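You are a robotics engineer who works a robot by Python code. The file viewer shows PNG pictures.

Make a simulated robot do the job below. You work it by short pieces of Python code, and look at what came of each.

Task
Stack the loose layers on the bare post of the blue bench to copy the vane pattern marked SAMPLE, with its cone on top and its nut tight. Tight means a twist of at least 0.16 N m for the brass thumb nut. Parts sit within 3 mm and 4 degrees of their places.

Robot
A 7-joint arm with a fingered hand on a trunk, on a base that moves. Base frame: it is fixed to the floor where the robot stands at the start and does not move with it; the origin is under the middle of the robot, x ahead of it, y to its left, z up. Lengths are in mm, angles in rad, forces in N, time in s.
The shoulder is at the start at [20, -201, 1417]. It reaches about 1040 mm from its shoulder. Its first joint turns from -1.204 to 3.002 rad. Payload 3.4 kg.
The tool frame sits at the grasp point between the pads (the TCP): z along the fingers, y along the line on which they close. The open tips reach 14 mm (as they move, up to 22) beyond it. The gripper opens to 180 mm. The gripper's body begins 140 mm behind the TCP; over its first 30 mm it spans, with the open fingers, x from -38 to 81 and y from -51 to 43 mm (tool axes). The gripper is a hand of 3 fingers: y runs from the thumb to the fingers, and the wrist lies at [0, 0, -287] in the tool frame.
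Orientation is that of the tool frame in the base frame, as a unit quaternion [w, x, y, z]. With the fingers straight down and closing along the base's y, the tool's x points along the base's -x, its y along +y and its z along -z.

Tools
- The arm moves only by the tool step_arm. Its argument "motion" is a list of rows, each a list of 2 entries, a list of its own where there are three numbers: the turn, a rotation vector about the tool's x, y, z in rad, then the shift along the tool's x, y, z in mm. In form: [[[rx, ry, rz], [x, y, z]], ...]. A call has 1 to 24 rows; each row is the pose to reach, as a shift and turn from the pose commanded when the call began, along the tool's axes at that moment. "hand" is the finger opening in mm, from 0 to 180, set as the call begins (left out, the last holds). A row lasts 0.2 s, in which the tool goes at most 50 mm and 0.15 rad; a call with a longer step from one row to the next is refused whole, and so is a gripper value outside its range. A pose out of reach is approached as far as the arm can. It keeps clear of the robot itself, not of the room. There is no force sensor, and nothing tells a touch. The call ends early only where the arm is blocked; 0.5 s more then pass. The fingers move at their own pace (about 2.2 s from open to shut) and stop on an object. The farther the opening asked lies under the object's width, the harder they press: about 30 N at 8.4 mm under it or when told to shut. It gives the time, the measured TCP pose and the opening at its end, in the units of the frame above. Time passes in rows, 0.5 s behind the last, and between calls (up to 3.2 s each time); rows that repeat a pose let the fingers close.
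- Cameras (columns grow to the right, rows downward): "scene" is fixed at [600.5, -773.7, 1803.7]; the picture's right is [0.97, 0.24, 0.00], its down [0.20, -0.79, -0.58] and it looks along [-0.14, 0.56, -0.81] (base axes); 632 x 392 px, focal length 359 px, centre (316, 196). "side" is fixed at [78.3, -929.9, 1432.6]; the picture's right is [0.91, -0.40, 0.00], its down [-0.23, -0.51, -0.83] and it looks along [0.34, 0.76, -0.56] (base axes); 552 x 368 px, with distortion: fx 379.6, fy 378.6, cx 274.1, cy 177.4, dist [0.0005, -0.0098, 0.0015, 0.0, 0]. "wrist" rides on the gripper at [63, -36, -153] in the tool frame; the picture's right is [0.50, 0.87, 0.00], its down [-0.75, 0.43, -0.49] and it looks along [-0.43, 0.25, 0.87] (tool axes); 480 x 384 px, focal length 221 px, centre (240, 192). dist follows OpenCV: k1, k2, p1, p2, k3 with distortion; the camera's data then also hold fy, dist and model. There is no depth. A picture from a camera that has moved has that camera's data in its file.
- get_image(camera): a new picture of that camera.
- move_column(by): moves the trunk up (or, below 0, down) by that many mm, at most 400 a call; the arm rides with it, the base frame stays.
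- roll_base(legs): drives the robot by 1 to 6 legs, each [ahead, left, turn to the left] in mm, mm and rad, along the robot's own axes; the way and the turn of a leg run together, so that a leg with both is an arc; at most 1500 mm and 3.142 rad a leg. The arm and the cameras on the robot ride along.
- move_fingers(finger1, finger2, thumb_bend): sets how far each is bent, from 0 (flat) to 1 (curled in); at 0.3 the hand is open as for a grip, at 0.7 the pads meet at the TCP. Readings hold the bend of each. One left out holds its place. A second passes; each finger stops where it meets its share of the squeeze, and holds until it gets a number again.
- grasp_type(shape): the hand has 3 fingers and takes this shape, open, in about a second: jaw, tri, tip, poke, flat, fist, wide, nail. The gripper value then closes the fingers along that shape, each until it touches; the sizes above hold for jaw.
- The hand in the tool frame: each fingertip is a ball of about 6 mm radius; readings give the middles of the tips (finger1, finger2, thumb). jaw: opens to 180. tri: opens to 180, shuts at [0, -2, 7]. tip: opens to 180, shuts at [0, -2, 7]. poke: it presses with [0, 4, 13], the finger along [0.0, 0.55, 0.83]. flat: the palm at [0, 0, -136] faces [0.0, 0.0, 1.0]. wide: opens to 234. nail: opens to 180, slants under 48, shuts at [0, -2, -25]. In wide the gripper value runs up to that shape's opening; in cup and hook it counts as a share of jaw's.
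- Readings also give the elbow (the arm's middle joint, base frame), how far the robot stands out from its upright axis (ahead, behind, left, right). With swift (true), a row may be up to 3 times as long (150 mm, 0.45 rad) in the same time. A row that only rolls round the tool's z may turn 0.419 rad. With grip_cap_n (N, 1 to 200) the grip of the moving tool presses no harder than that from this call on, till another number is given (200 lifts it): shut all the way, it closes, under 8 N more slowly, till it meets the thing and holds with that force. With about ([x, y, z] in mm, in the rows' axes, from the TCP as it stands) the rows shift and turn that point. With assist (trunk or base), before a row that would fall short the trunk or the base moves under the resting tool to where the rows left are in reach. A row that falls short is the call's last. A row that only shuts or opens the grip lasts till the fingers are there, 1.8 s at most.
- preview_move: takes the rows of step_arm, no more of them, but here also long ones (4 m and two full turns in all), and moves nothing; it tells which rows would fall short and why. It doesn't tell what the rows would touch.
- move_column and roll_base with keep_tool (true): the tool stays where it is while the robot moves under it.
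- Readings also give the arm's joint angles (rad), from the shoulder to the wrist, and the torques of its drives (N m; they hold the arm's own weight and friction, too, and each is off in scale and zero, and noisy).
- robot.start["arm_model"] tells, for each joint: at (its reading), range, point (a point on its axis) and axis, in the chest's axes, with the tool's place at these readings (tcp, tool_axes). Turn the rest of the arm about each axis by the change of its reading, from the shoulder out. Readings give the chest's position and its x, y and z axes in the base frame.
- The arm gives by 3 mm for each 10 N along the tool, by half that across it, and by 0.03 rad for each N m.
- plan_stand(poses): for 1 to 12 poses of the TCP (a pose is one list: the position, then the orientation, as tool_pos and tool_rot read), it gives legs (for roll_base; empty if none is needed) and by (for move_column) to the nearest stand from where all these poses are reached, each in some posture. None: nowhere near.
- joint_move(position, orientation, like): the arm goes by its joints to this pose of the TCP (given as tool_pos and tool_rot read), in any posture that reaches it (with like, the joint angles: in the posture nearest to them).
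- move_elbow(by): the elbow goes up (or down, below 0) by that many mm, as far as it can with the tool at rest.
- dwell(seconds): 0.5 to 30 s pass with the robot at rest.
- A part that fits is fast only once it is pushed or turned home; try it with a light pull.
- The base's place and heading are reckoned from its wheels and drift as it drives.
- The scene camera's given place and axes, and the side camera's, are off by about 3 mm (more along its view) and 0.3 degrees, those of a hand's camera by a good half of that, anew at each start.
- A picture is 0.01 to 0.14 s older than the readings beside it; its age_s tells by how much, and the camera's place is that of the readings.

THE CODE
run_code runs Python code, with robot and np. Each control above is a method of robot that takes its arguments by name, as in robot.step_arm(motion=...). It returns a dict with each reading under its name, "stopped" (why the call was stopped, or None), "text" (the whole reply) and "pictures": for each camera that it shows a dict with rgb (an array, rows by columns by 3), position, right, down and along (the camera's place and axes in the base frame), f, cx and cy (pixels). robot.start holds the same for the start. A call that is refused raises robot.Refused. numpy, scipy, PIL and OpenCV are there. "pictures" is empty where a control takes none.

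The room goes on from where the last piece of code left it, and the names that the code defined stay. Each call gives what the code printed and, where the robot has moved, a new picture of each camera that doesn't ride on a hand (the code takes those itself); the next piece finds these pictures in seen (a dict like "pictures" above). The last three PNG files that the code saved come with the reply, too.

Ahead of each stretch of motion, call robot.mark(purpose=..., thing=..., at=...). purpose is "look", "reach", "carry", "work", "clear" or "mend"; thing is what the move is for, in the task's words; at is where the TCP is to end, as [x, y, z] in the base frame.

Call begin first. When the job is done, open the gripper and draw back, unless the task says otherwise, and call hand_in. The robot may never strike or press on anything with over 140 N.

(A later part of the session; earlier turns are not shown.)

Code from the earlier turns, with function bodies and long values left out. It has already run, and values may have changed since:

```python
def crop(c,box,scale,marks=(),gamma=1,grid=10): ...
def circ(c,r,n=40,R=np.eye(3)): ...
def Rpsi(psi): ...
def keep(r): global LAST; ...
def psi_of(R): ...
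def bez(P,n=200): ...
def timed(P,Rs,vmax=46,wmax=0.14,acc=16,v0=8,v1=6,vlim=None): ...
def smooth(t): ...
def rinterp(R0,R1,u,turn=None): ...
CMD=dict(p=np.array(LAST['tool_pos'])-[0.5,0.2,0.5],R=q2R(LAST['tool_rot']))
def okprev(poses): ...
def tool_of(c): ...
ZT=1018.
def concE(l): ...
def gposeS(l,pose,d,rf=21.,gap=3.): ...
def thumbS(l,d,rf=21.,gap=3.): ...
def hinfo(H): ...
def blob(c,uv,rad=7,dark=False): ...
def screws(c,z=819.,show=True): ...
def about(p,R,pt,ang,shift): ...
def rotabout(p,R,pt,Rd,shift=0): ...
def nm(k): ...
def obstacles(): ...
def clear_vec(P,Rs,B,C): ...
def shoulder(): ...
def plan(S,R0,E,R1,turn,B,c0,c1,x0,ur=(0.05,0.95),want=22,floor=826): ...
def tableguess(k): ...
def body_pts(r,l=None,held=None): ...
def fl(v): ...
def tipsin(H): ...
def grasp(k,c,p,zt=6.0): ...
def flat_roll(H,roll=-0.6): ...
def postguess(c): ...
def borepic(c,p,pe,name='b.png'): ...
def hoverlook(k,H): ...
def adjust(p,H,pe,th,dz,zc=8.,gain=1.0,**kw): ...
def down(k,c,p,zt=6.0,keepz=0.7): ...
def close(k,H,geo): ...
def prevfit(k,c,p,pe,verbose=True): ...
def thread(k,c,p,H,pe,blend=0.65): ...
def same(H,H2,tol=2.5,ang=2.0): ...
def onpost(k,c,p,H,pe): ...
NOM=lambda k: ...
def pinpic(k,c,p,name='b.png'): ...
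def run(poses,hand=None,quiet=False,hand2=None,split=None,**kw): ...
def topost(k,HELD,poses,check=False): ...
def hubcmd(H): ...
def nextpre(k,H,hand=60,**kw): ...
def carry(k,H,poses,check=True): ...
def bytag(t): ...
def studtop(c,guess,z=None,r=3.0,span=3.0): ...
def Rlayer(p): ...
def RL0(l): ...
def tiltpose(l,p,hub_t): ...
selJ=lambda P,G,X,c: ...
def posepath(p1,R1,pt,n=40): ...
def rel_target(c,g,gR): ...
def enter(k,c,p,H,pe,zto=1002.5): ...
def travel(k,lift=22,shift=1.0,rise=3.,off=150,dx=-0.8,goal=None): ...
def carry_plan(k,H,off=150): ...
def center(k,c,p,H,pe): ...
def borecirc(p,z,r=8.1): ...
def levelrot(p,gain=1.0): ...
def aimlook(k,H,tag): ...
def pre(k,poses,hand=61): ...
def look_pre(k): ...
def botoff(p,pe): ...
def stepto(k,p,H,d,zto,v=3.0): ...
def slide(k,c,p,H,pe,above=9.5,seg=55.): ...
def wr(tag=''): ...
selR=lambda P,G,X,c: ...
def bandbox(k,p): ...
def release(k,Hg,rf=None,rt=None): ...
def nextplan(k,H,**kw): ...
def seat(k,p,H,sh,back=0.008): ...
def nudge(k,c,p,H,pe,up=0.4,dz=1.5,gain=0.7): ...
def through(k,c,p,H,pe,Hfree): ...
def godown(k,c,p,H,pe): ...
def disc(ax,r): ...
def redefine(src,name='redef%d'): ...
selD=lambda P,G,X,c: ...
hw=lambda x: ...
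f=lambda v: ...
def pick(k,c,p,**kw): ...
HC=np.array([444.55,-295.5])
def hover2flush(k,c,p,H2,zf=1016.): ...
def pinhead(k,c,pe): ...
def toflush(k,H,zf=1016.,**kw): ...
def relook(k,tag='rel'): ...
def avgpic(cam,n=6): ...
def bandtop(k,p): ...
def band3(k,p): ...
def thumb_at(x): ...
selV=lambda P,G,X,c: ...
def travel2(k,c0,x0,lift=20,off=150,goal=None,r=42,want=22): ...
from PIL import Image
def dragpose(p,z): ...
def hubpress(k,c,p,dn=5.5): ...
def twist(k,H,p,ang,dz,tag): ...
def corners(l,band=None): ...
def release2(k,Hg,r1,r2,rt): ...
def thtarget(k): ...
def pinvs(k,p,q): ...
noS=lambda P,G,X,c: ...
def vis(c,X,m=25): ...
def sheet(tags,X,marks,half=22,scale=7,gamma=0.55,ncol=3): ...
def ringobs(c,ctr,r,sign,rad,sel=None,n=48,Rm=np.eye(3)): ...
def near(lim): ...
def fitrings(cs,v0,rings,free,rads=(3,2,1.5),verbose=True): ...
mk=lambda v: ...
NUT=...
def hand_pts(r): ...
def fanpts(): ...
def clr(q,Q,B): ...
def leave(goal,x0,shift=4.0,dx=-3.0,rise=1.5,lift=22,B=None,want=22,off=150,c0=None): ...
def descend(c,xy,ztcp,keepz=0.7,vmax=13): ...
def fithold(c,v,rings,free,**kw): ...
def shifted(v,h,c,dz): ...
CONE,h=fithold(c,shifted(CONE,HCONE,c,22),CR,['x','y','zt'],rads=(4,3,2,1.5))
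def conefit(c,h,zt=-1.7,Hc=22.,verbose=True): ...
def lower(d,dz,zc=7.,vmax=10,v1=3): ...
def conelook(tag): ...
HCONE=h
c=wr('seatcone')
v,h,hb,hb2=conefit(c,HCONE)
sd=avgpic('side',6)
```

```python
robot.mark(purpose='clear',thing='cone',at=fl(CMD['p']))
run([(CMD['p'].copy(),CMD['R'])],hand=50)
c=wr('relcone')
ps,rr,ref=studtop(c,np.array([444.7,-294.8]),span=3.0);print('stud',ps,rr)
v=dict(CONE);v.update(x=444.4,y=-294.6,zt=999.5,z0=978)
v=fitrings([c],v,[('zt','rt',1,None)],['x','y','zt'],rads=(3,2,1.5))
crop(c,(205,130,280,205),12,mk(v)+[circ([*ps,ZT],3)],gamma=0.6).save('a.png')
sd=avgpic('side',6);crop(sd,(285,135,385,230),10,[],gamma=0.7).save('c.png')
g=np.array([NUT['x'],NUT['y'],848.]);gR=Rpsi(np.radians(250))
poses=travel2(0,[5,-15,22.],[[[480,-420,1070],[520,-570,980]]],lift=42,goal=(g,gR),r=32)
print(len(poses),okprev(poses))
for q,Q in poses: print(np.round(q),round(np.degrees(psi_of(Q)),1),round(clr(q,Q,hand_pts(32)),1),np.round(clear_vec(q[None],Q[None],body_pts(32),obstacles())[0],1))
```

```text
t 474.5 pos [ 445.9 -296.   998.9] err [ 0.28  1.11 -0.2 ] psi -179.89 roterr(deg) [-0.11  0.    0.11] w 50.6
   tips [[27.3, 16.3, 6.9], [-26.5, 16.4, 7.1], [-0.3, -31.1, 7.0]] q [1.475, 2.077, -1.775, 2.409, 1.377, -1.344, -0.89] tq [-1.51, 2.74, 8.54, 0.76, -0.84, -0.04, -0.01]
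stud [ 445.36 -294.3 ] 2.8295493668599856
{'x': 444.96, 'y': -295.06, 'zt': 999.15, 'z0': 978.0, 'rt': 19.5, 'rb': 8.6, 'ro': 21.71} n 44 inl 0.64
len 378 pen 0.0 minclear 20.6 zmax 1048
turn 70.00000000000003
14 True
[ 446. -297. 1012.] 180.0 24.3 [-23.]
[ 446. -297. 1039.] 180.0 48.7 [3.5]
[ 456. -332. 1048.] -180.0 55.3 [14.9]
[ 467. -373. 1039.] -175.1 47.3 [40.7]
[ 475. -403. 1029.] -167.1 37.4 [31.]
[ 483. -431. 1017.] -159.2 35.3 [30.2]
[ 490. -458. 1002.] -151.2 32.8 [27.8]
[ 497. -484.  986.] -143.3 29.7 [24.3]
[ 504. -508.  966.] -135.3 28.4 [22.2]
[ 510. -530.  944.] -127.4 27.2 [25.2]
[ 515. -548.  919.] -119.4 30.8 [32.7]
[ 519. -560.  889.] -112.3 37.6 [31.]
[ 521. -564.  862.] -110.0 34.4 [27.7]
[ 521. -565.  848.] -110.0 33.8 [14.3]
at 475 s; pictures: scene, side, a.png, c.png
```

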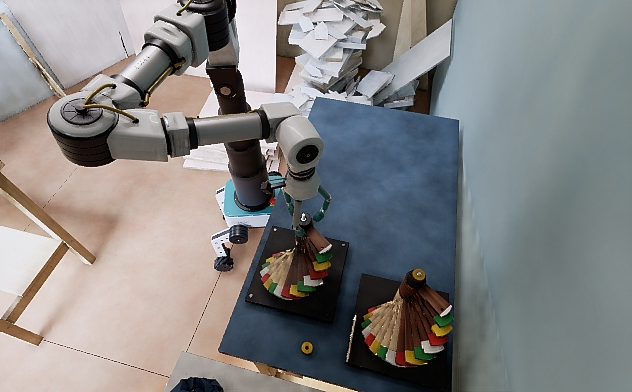

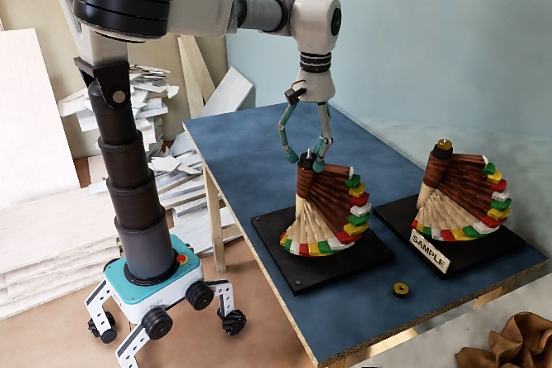

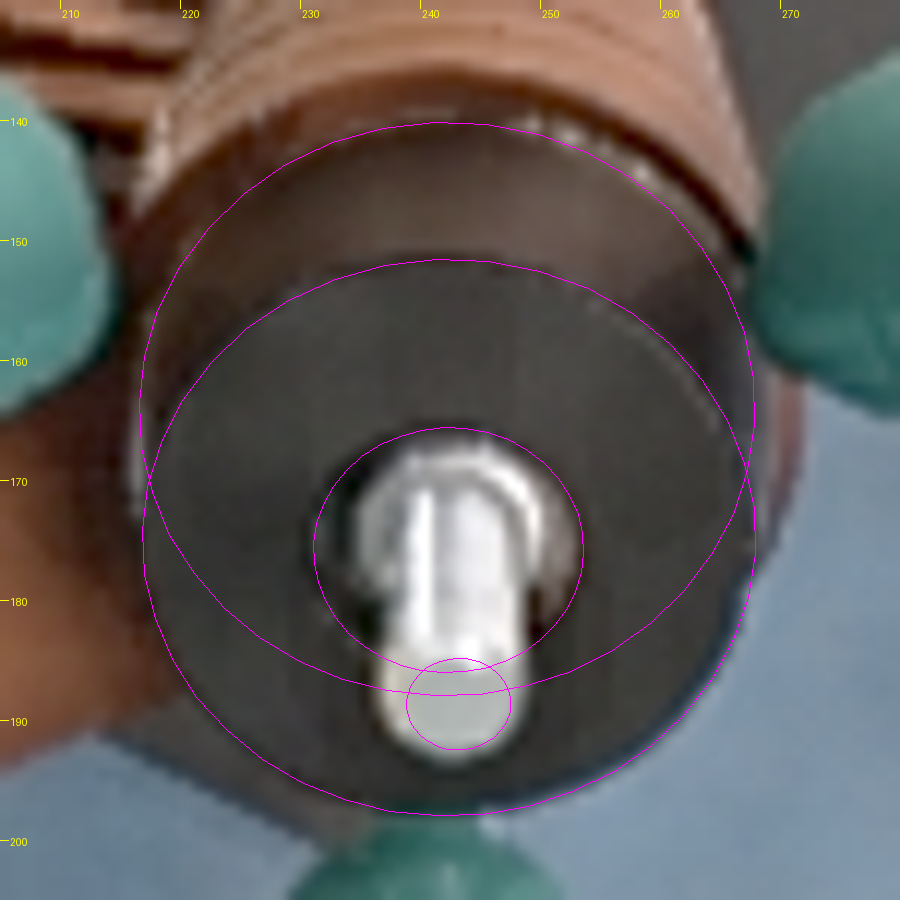

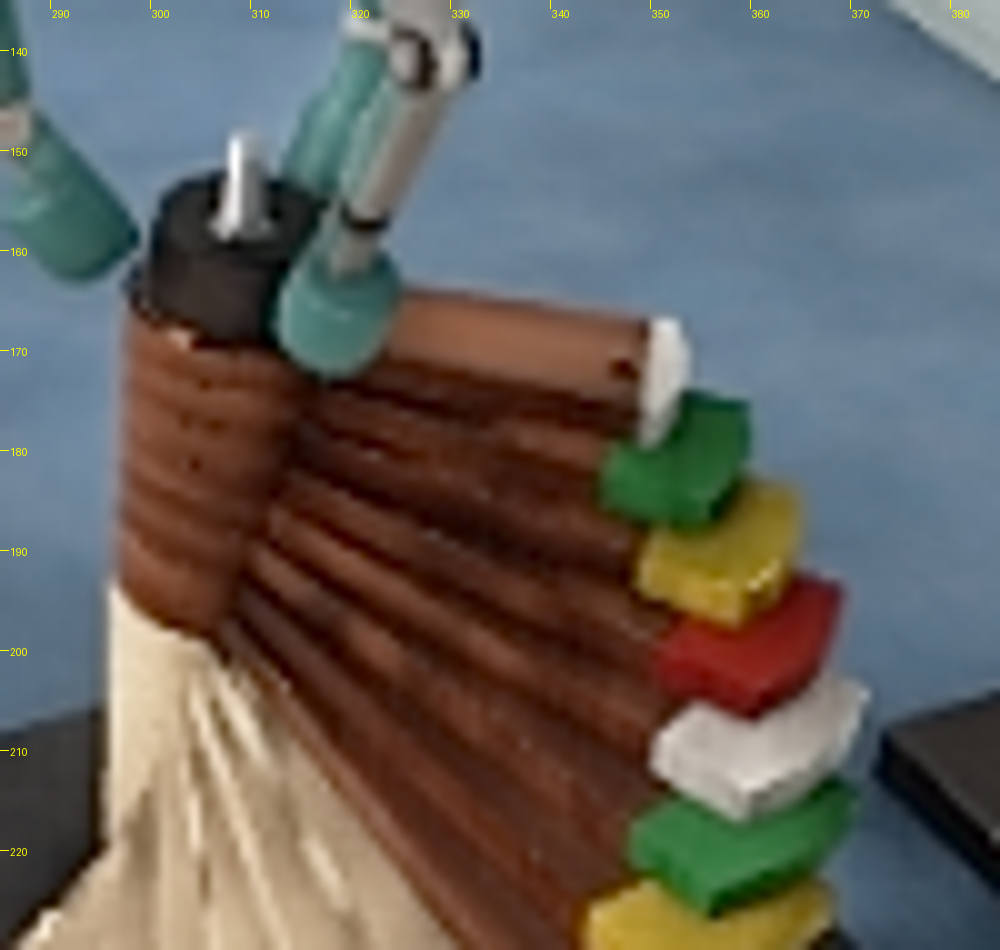

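```python
CONE_ON=dict(v);CONE_OFF=np.array([v['x'],v['y']])-ps
robot.mark(purpose='reach',thing='brass thumb nut',at=fl([NUT['x'],NUT['y'],815.5]))
run(poses,hand2=43,split=6)
c=wr('prenut')
NUT=fitrings([c],NUT,[('zt','rt',1,lambda U,c,ctr:~near(0.0)(U,c,ctr)),('z0','ro',1,near(0.3))],['x','y','rt'],rads=(5,3,2,1.5))
t,R=tool_of(c);print('in tool',R.T@(np.array([NUT['x'],NUT['y'],NUT['zt']])-t),t-CMD['p'])
cw=avgpic('wrist',6);cw['position']=c['position']
crop(cw,(210,125,270,185),16,[],gamma=0.6).save('a.png');crop(cw,(210,125,270,185),16,mk(NUT),gamma=0.6).save('b.png')
```

```text
elbow [116.7, -429.1, 1372.8] tcp [482.5, -430.3, 1013.5]
  elbow [253.3, -414.6, 1353.5] tcp [522.4, -566.0, 847.4]
t 478.4 pos [ 522.4 -566.   847.4] err [ 1.68 -1.31 -0.6 ] psi -109.95 roterr(deg) [-0.07  0.09  0.05] w 43.1
   tips [[23.6, 13.6, 7.0], [-23.2, 13.9, 7.2], [0.0, -27.9, 7.1]] q [1.464, 1.689, -2.164, 1.286, 1.808, -0.906, -2.95] tq [2.89, 3.06, 6.61, -2.27, -0.78, 0.07, 0.02]
{'x': 519.98, 'y': -562.09, 'zt': 812.69, 'z0': 798.7, 'rt': 14.58, 'rb': 4.5, 'ro': 13.95} n 42 inl 0.79
in tool [-1.65  2.6  34.57] [ 1.24  0.2  -0.74]
at 478 s; pictures: scene, side, a.png, b.png
```

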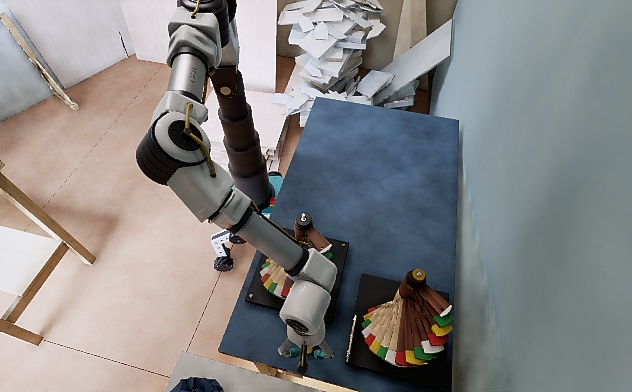

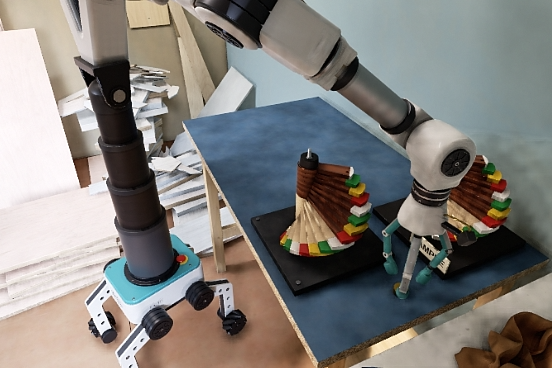

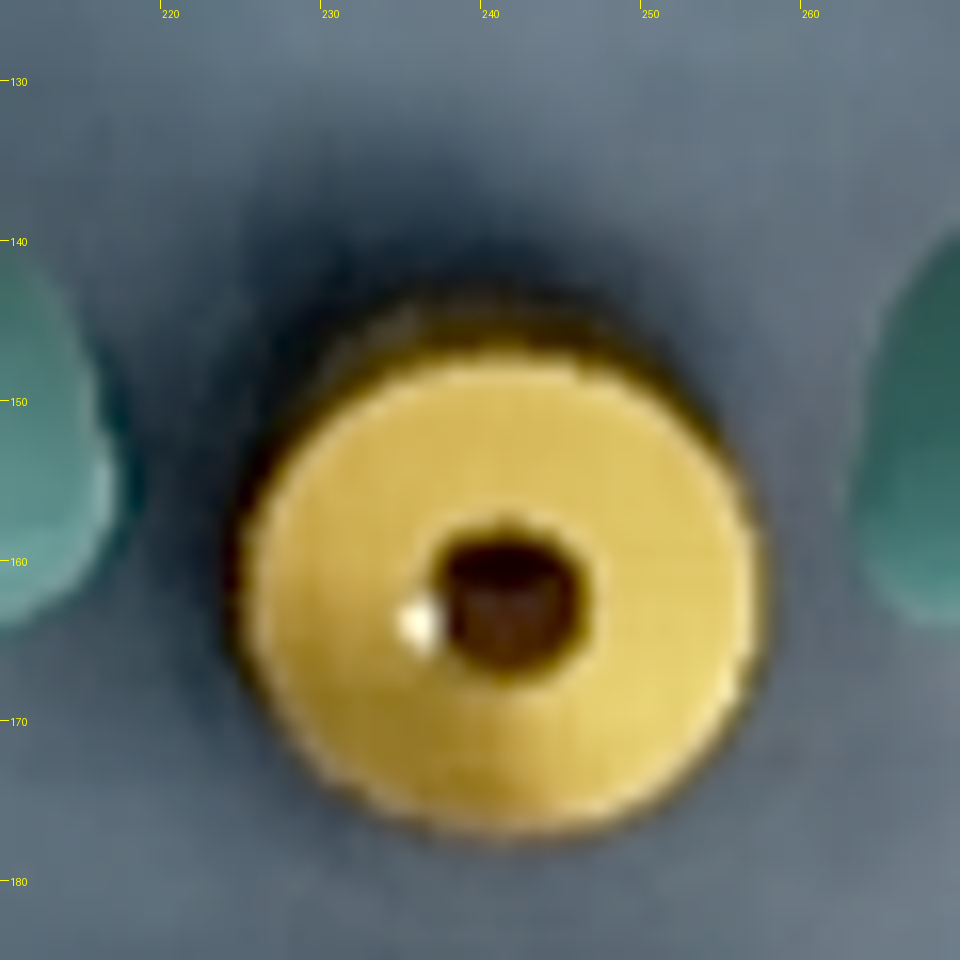

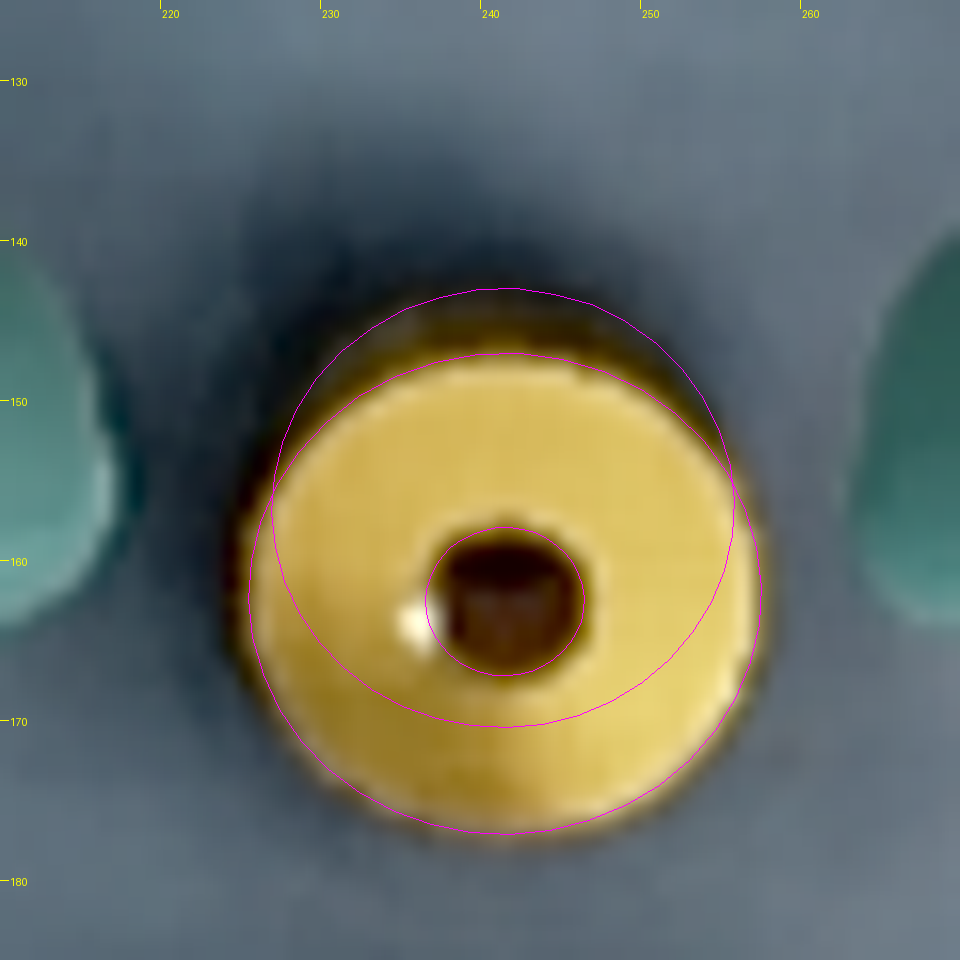

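```python
NUT.update(zt=813.5,rt=14.7,rb=4.4)
def nutfit(c,v,free=('x','y'),rads=(3,2,1.5),verbose=True):
    v=fitrings([c],v,[('zt','rt',1,None),('zt','rb',-1,None)],list(free),rads=rads,verbose=verbose);t,R=tool_of(c);h=R.T@(np.array([v['x'],v['y'],v['zt']])-t)
    if verbose: print('in tool',h,'err',t-CMD['p'],LAST['fingertips'],LAST['width'])
    return v,h
NUT,h=nutfit(c,NUT,('x','y','rt','rb'))
t,R=tool_of(c);e=t-CMD['p'];q=np.array([NUT['x'],NUT['y'],816.3])-0.6*e-CMD['R']@[0.5,0.5,0];S=CMD['p'].copy()
P=bez([S,[q[0],q[1],S[2]-8],[q[0],q[1],q[2]+10],q],60)
run(timed(P,rinterp(CMD['R'],Rpsi(np.radians(246)),smooth(np.linspace(0,1.6,60))),vmax=13,acc=5,v0=7,v1=3),quiet=True)
c=wr('lownut');NUT,h=nutfit(c,NUT,('x','y','rt'),rads=(5,3,2,1.5))
crop(c,(190,125,290,225),9,mk(NUT)[:2],gamma=0.6).save('a.png')
assert np.linalg.norm(h[:2])<3.2 and 0.5<h[2]<5
run([(CMD['p'].copy(),CMD['R'])],hand=26)
c=wr('gripnut');NUT,h=nutfit(c,NUT,('x','y','rt'),rads=(5,3,2,1.5))
crop(c,(190,125,290,225),9,mk(NUT)[:2],gamma=0.6).save('b.png')
```

```text
{'x': 520.01, 'y': -562.19, 'zt': 813.5, 'z0': 798.7, 'rt': 14.36, 'rb': 4.86, 'ro': 13.95} n 96 inl 0.89
in tool [-1.57  2.54 33.76] err [ 1.24  0.2  -0.74] [[23.6, 13.6, 7.0], [-23.2, 13.9, 7.2], [0.0, -27.9, 7.1]] 43.1
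{'x': 520.5, 'y': -562.48, 'zt': 813.5, 'z0': 798.7, 'rt': 14.43, 'rb': 4.86, 'ro': 13.95} n 96 inl 0.92
in tool [ 0.87 -0.5   3.08] err [ 0.49  0.53 -0.17] [[23.6, 13.6, 7.0], [-23.2, 13.9, 7.2], [0.0, -27.9, 7.1]] 43.7
t 482.0 pos [ 521.6 -561.1  814.8] err [ 1.69  0.91 -1.95] psi -114.08 roterr(deg) [-0.16  0.03 -0.08] w 27.7
   tips [[15.9, 10.4, 5.7], [-15.8, 9.5, 5.9], [0.1, -17.3, 7.9]] q [1.412, 1.614, -2.241, 1.234, 1.918, -0.799, -2.916] tq [4.71, 4.95, 6.21, -3.56, -0.71, -0.01, 0.0]
{'x': 520.01, 'y': -561.41, 'zt': 813.5, 'z0': 798.7, 'rt': 14.45, 'rb': 4.86, 'ro': 13.95} n 81 inl 0.90
in tool [0.15 0.18 2.64] err [ 0.34  0.66 -0.6 ] [[15.9, 10.4, 5.7], [-15.8, 9.5, 5.9], [0.1, -17.3, 7.9]] 27.7
at 482 s; pictures: scene, side, a.png, b.png
```

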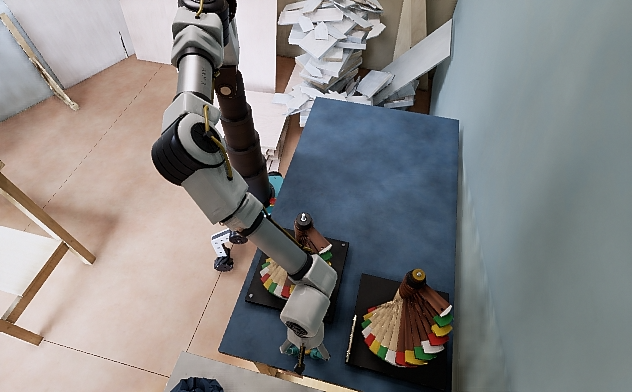

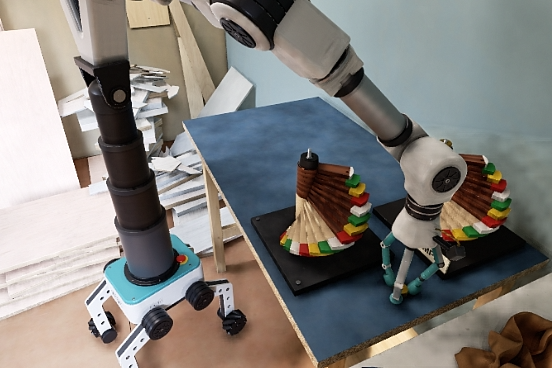

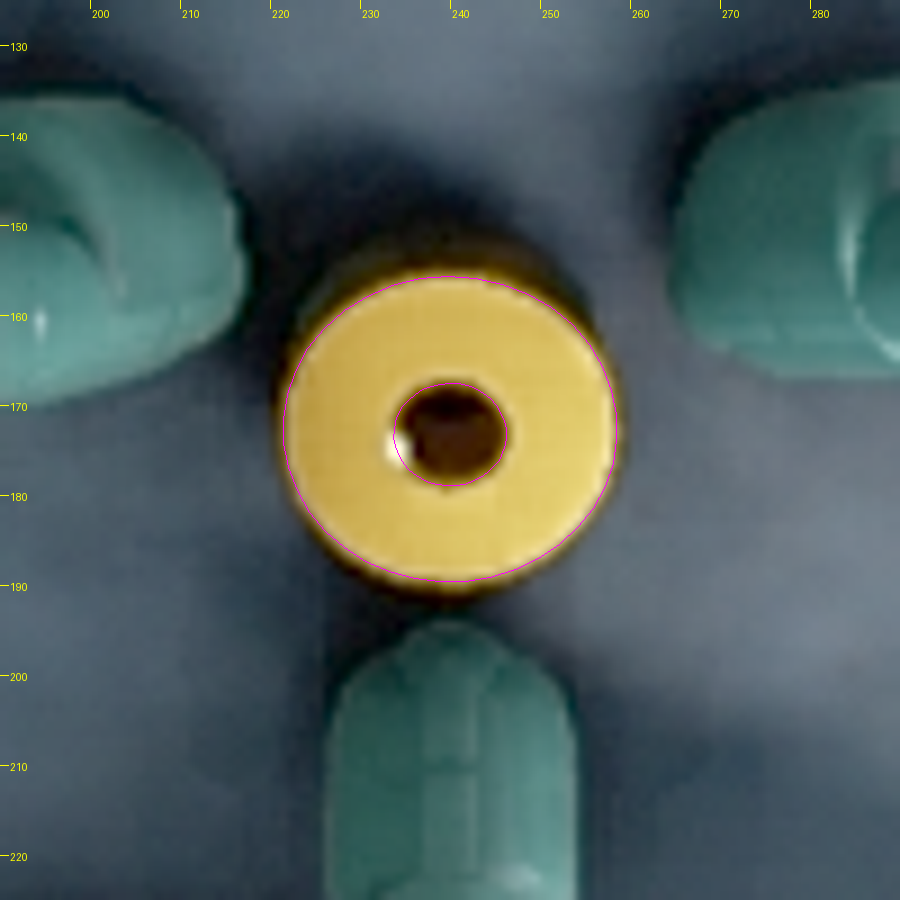

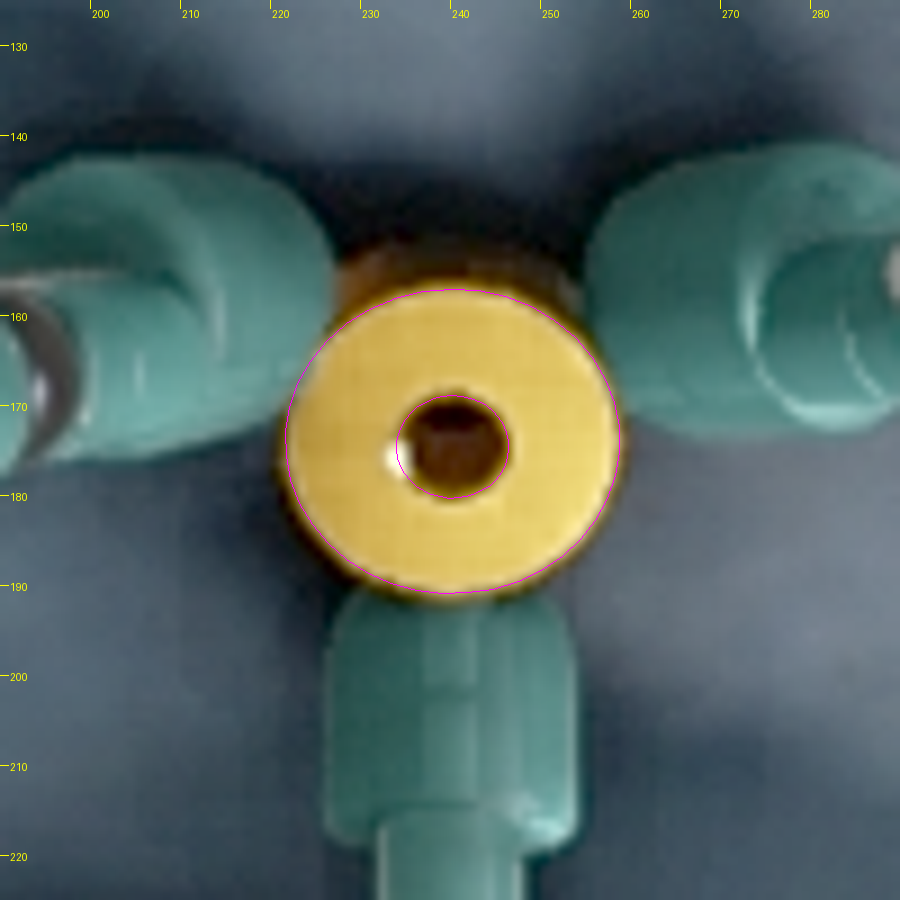

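```python
HNUT=h
gR=Rpsi(np.radians(282));goal=np.r_[HC-(gR@HNUT)[:2],1045.]
robot.mark(purpose='carry',thing='brass thumb nut',at=fl([*goal[:2],1034]))
run([(CMD['p']+[0,0,z],CMD['R']) for z in (3,10,24)],quiet=True)
c=wr('liftnut');NUT,h=nutfit(c,shifted(NUT,HNUT,c,14),('x','y','rt'))
cw=avgpic('wrist',4);cw['position']=c['position']
crop(cw,(205,135,275,205),13,mk(shifted(NUT,h,c,14))+[circ([NUT['x'],NUT['y'],NUT['zt']-13],15)],gamma=0.6).save('a.png')
assert np.linalg.norm(h-HNUT)<1.5
HNUT=h
Bn=np.r_[body_pts(20),[[0,0,10,-16]]]
P,Rs=plan(CMD['p'].copy(),CMD['R'],goal,gR,np.radians(36),Bn,np.array([0,0,60.]),np.array([0,0,25.]),[[[520,-560,1000],[455,-340,1090]]],want=22,floor=815,ur=(0.45,0.97))
poses=timed(P,Rs,v0=9,v1=5,acc=12);print(len(poses),okprev(poses))
for q,Q in poses: print(np.round(q),round(np.degrees(psi_of(Q)),1),round(clr(q,Q,np.r_[hand_pts(19),[[0,0,9,18]]]),1),np.round(clear_vec(q[None],Q[None],Bn,obstacles())[0],1))
sd=avgpic('side',6);crop(sd,(370,235,440,305),12,[],gamma=0.7).save('c.png')
```

```text
{'x': 520.58, 'y': -562.26, 'zt': 837.04, 'z0': 823.04, 'rt': 14.4, 'rb': 4.86, 'ro': 13.95} n 79 inl 0.92
in tool [ 0.59 -0.12  2.64] err [ 0.81  0.33 -1.06] [[16.5, 8.9, 6.7], [-15.1, 9.1, 5.5], [-0.3, -18.0, 5.6]] 28.2
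len 383 pen 0.1 minclear 18.4 zmax 1052
12 True
[ 519. -561.  855.] -114.0 37.3 [24.5]
[ 517. -555.  881.] -114.0 39.3 [30.1]
[ 510. -541.  915.] -114.0 33.0 [32.]
[ 501. -516.  951.] -114.0 26.3 [21.9]
[ 490. -485.  982.] -114.0 32.1 [26.7]
[ 480. -452. 1007.] -108.9 39.4 [38.6]
[ 472. -420. 1023.] -101.0 48.4 [40.3]
[ 464. -386. 1037.] -93.2 48.0 [40.9]
[ 456. -352. 1047.] -85.5 46.5 [25.5]
[ 450. -324. 1052.] -79.6 47.5 [15.7]
[ 446. -303. 1051.] -78.0 50.3 [14.4]
[ 445. -295. 1045.] -78.0 47.2 [8.]
at 483 s; pictures: scene, side, a.png, c.png
```

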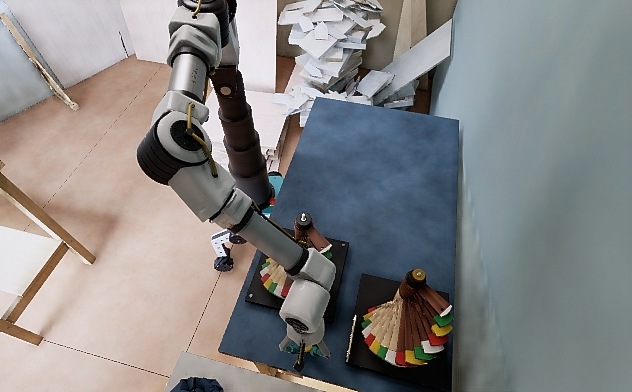

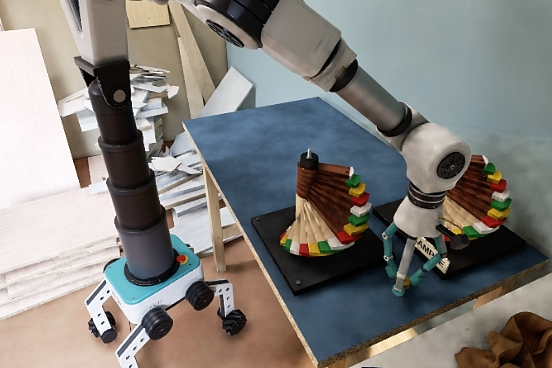

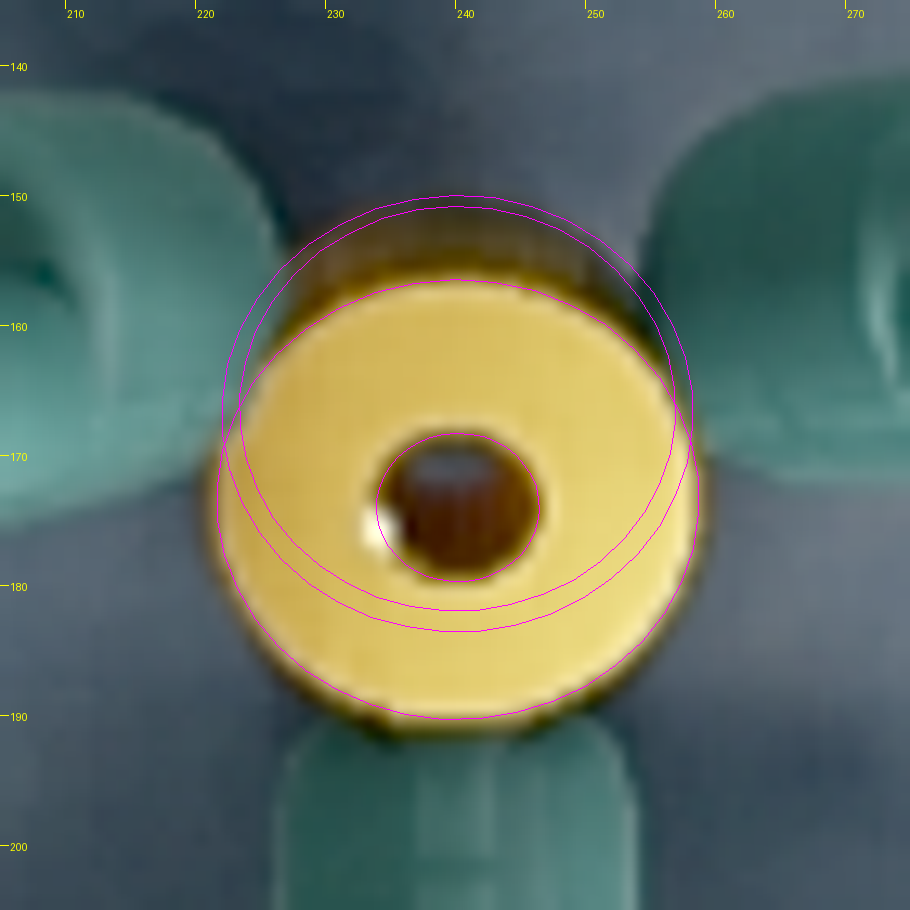

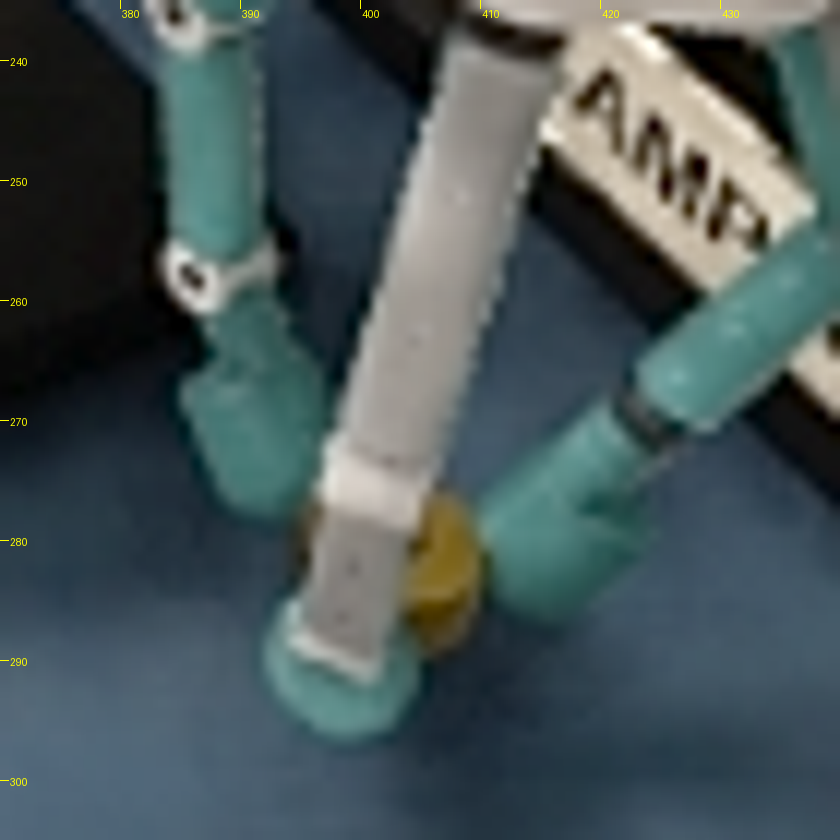

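```python
run(poses)
def nutlook(tag,cone=True):
    c=wr(tag);cw=avgpic('wrist',4);c['rgb']=cw['rgb']
    v,h=nutfit(c,shifted(NUT,HNUT,c,13),('x','y','rt'))
    m=mk(v)[:2]
    cv=dict(CONE_ON)
    if cone:
        cv=fitrings([c],cv,[('zt','rt',1,near(0.45))],['x','y'],rads=(4,3,2,1.5));m+=mk(cv)[::2]
        print('nut->cone axis',np.array([cv['x'],cv['y']])-CONE_OFF-[v['x'],v['y']])
    crop(c,(200,120,280,205),11,m+[circ([cv['x'],cv['y'],978.5],26)],gamma=0.6).save('a.png')
    sd=avgpic('side',6);sc=avgpic('scene',6);crop(sd,(290,125,330,175),18,[],gamma=0.7,grid=5).save('c.png');crop(sc,(283,190,323,235),18,[],gamma=0.7,grid=5).save('b.png')
    return c,v,h,cv,sd,sc
c,v,h,cv,sd,sc=nutlook('hovernut');print('cmd centre',(CMD['p']+CMD['R']@h))
```

```text
t 487.2 pos [ 443.8 -293.7 1044.5] err [-0.9   1.62 -0.5 ] psi -78.23 roterr(deg) [ 0.02 -0.16 -0.23] w 28.1
   tips [[15.9, 8.6, 5.7], [-15.0, 8.1, 5.9], [0.4, -19.4, 6.9]] q [1.356, 2.107, -1.545, 2.44, 1.513, -1.382, -2.676] tq [-1.77, 4.13, 8.4, -0.44, -1.04, 0.05, -0.04]
{'x': 444.82, 'y': -293.75, 'zt': 1041.71, 'z0': 1028.71, 'rt': 14.55, 'rb': 4.86, 'ro': 13.95} n 83 inl 1.00
in tool [ 0.36 -1.19  2.65] err [-1.12  1.67 -0.64] [[15.9, 8.6, 5.7], [-15.0, 8.1, 5.9], [0.4, -19.4, 6.9]] 28.1
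{'x': 444.25, 'y': -294.61, 'zt': 999.15, 'z0': 978.0, 'rt': 19.5, 'rb': 8.6, 'ro': 21.71} n 14 inl 1.00
nut->cone axis [-0.17 -0.1 ]
cmd centre [ 445.94 -295.42 1042.35]
at 487 s; pictures: scene, side, a.png, c.png, b.png
```

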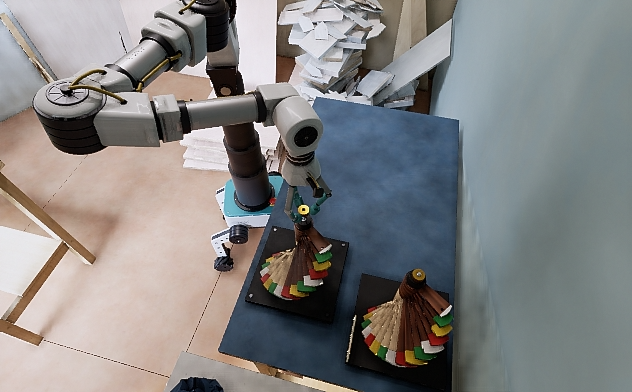

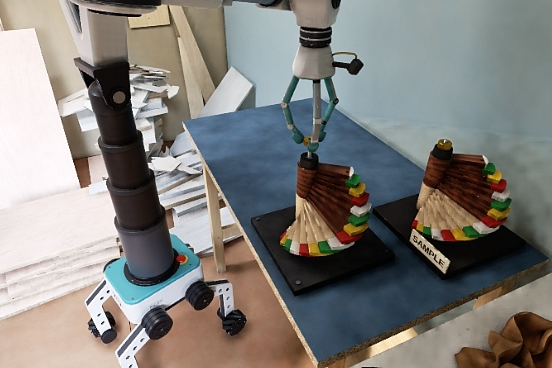

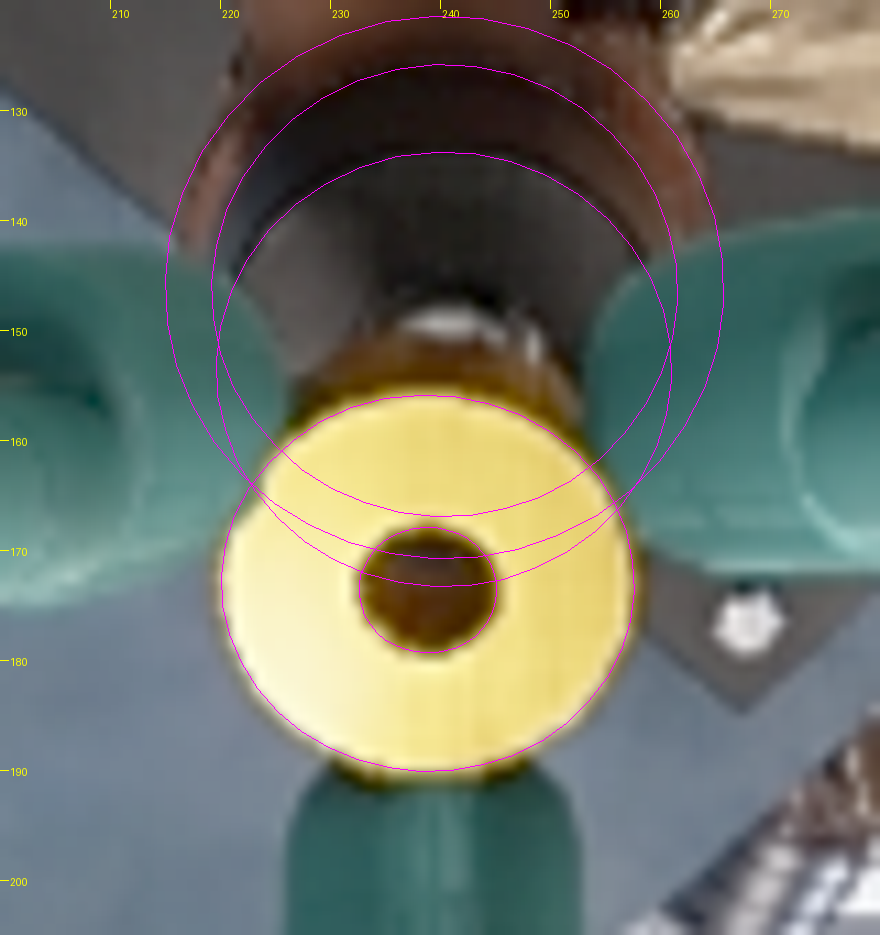

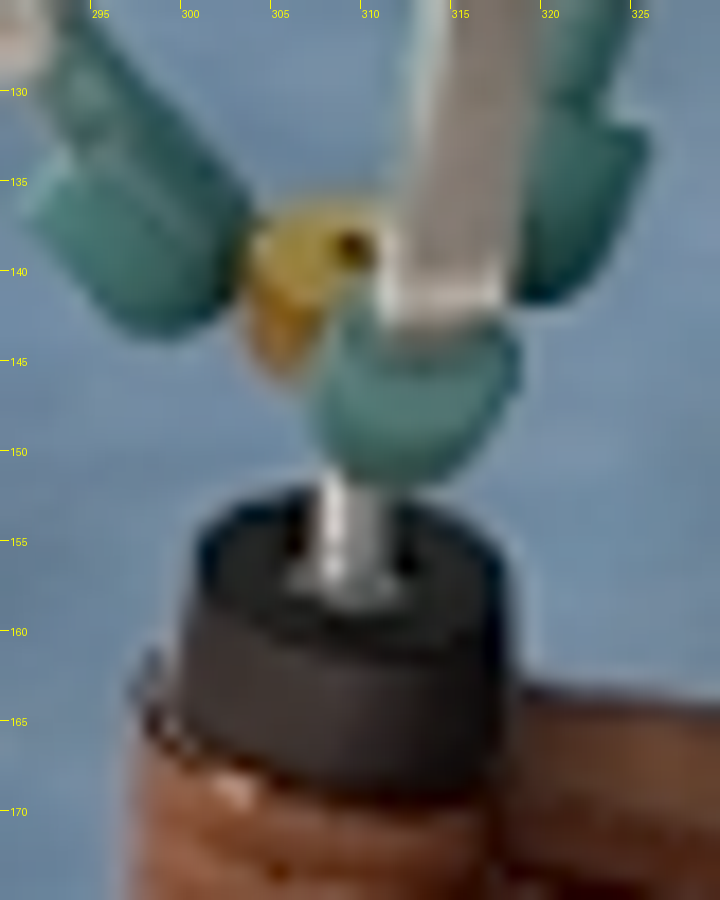

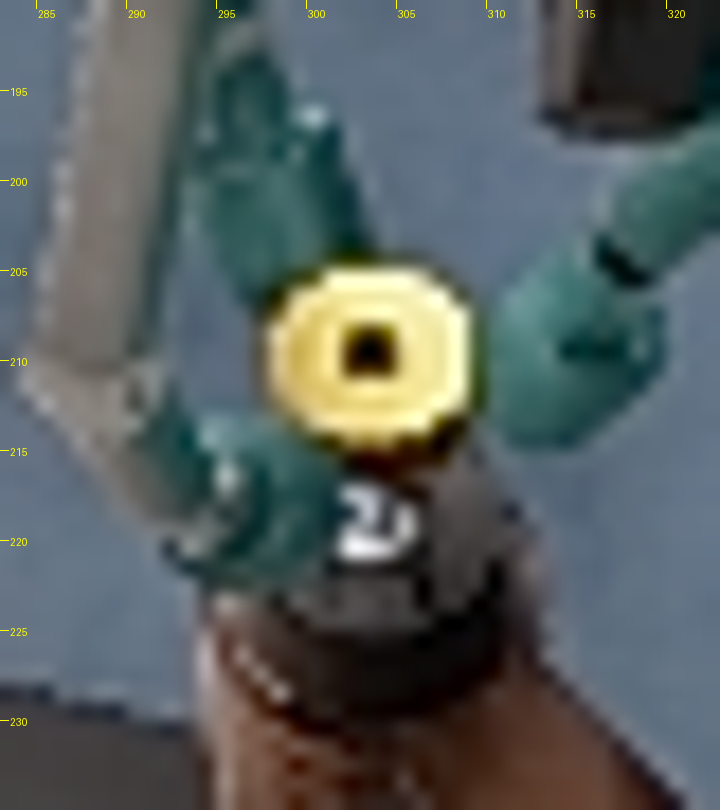

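```python
CONE_OFF=np.array([0.17,-0.3]);HNUT=h
lower(np.array([-1.0,-0.3]),8.0,zc=4,vmax=5,v1=2.5)
c,v,h,cv,sd,sc=nutlook('abovenut');print('cmd centre',(CMD['p']+CMD['R']@h))
```

```text
{'x': 445.6, 'y': -293.9, 'zt': 1033.16, 'z0': 1020.16, 'rt': 14.52, 'rb': 4.86, 'ro': 13.95} n 79 inl 1.00
in tool [ 0.09 -1.52  2.65] err [ 0.39  1.5  -1.19] [[15.9, 8.6, 5.7], [-15.7, 8.0, 6.7], [0.4, -19.4, 6.9]] 28.6
{'x': 445.07, 'y': -294.5, 'zt': 999.15, 'z0': 978.0, 'rt': 19.5, 'rb': 8.6, 'ro': 21.71} n 10 inl 0.90
nut->cone axis [-0.7 -0.3]
cmd centre [ 445.2  -295.39 1034.35]
at 488 s; pictures: scene, side, a.png, c.png, b.png
```

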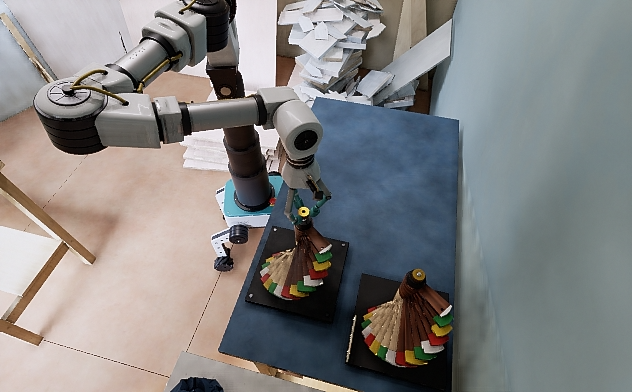

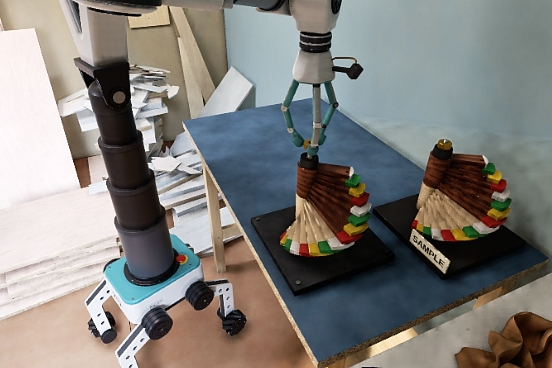

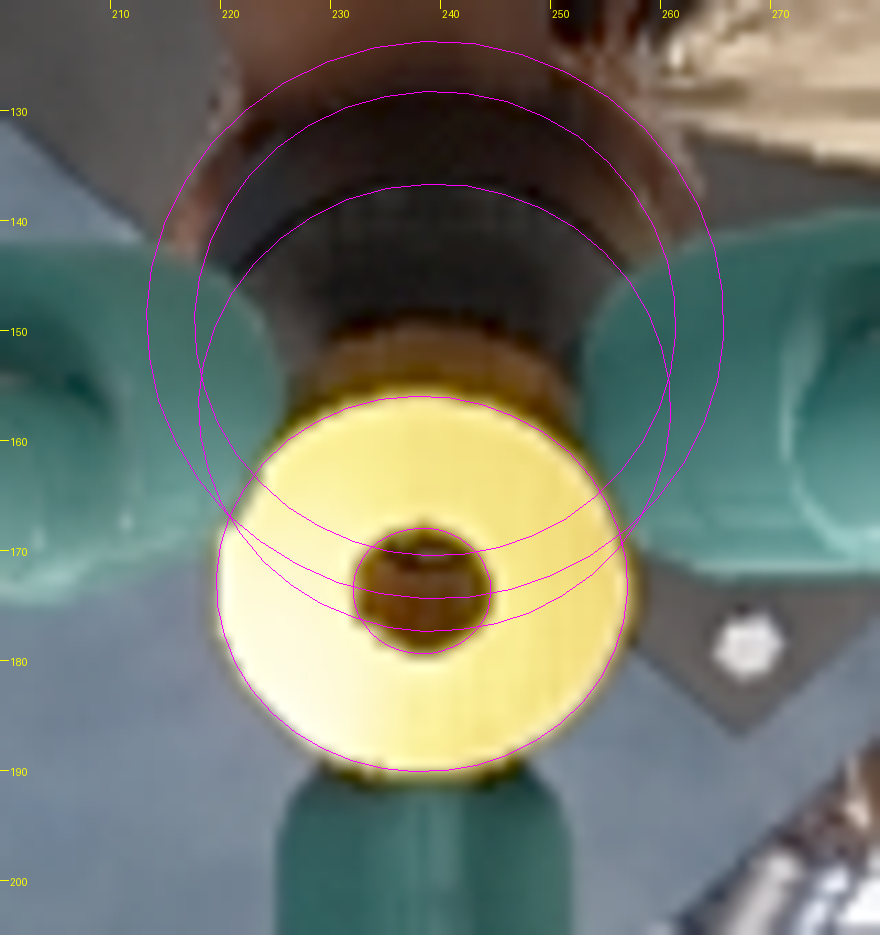

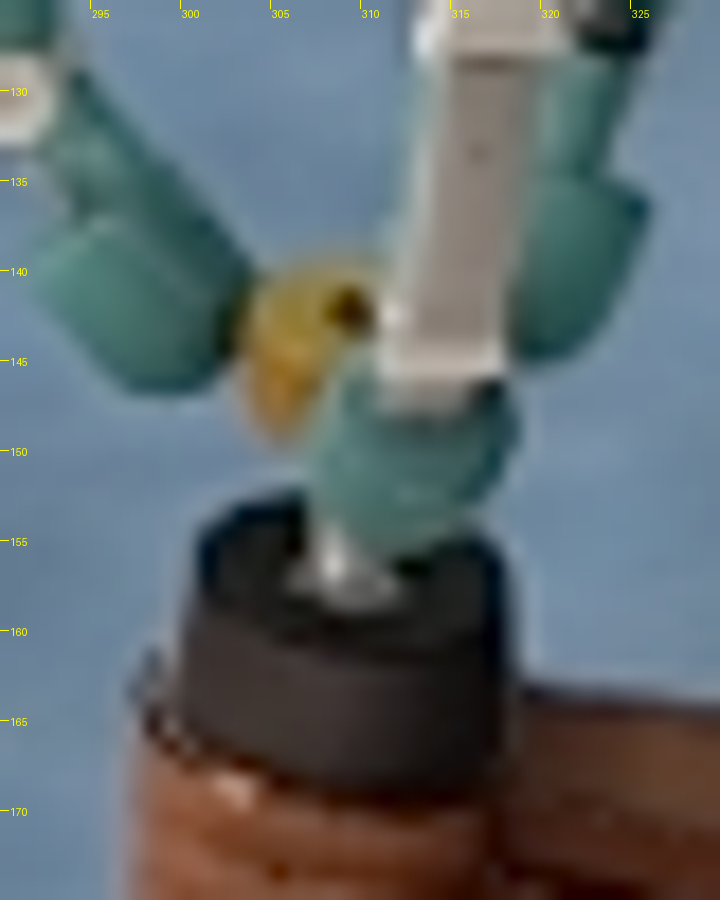

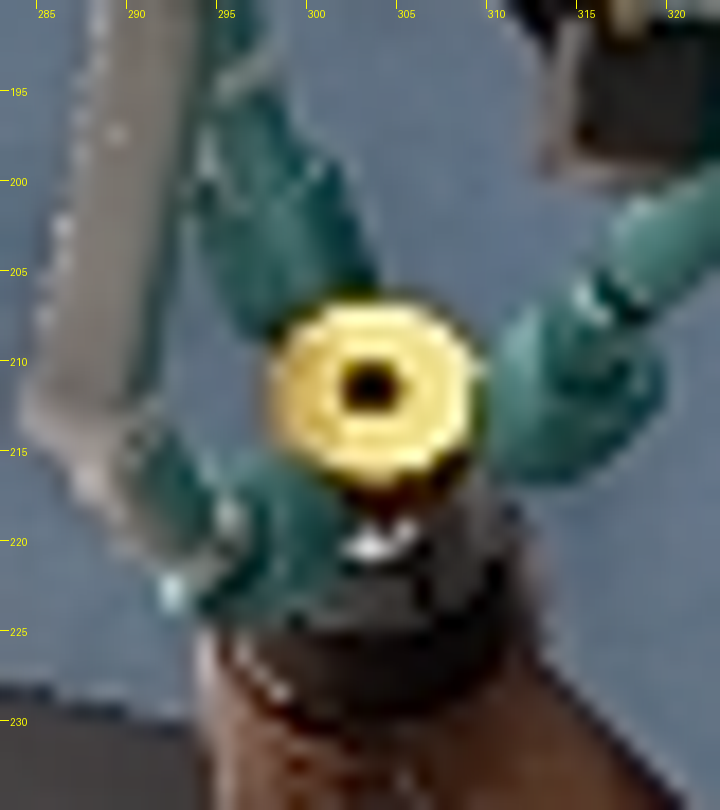

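```python
HNUT=h
lower(np.array([-0.55,-0.25]),4.3,zc=1.0,vmax=1.8,v1=1.2)
c,v,h,cv,sd,sc=nutlook('onnut');print('cmd centre',(CMD['p']+CMD['R']@h),LAST['joint torques'])
```

```text
{'x': 445.45, 'y': -293.48, 'zt': 1029.2, 'z0': 1016.2, 'rt': 14.6, 'rb': 4.86, 'ro': 13.95} n 78 inl 1.00
in tool [-0.08 -1.33  2.65] err [ 1.01  2.03 -0.86] [[15.9, 8.6, 5.7], [-15.7, 8.0, 6.7], [-0.5, -19.3, 5.9]] 29.0
{'x': 444.85, 'y': -294.59, 'zt': 999.15, 'z0': 978.0, 'rt': 19.5, 'rb': 8.6, 'ro': 21.71} n 10 inl 0.90
nut->cone axis [-0.76 -0.81]
cmd centre [ 444.43 -295.51 1030.05] [-1.44, 5.26, 9.04, -0.56, -1.16, 0.23, -0.08]
at 490 s; pictures: scene, side, a.png, c.png, b.png
```

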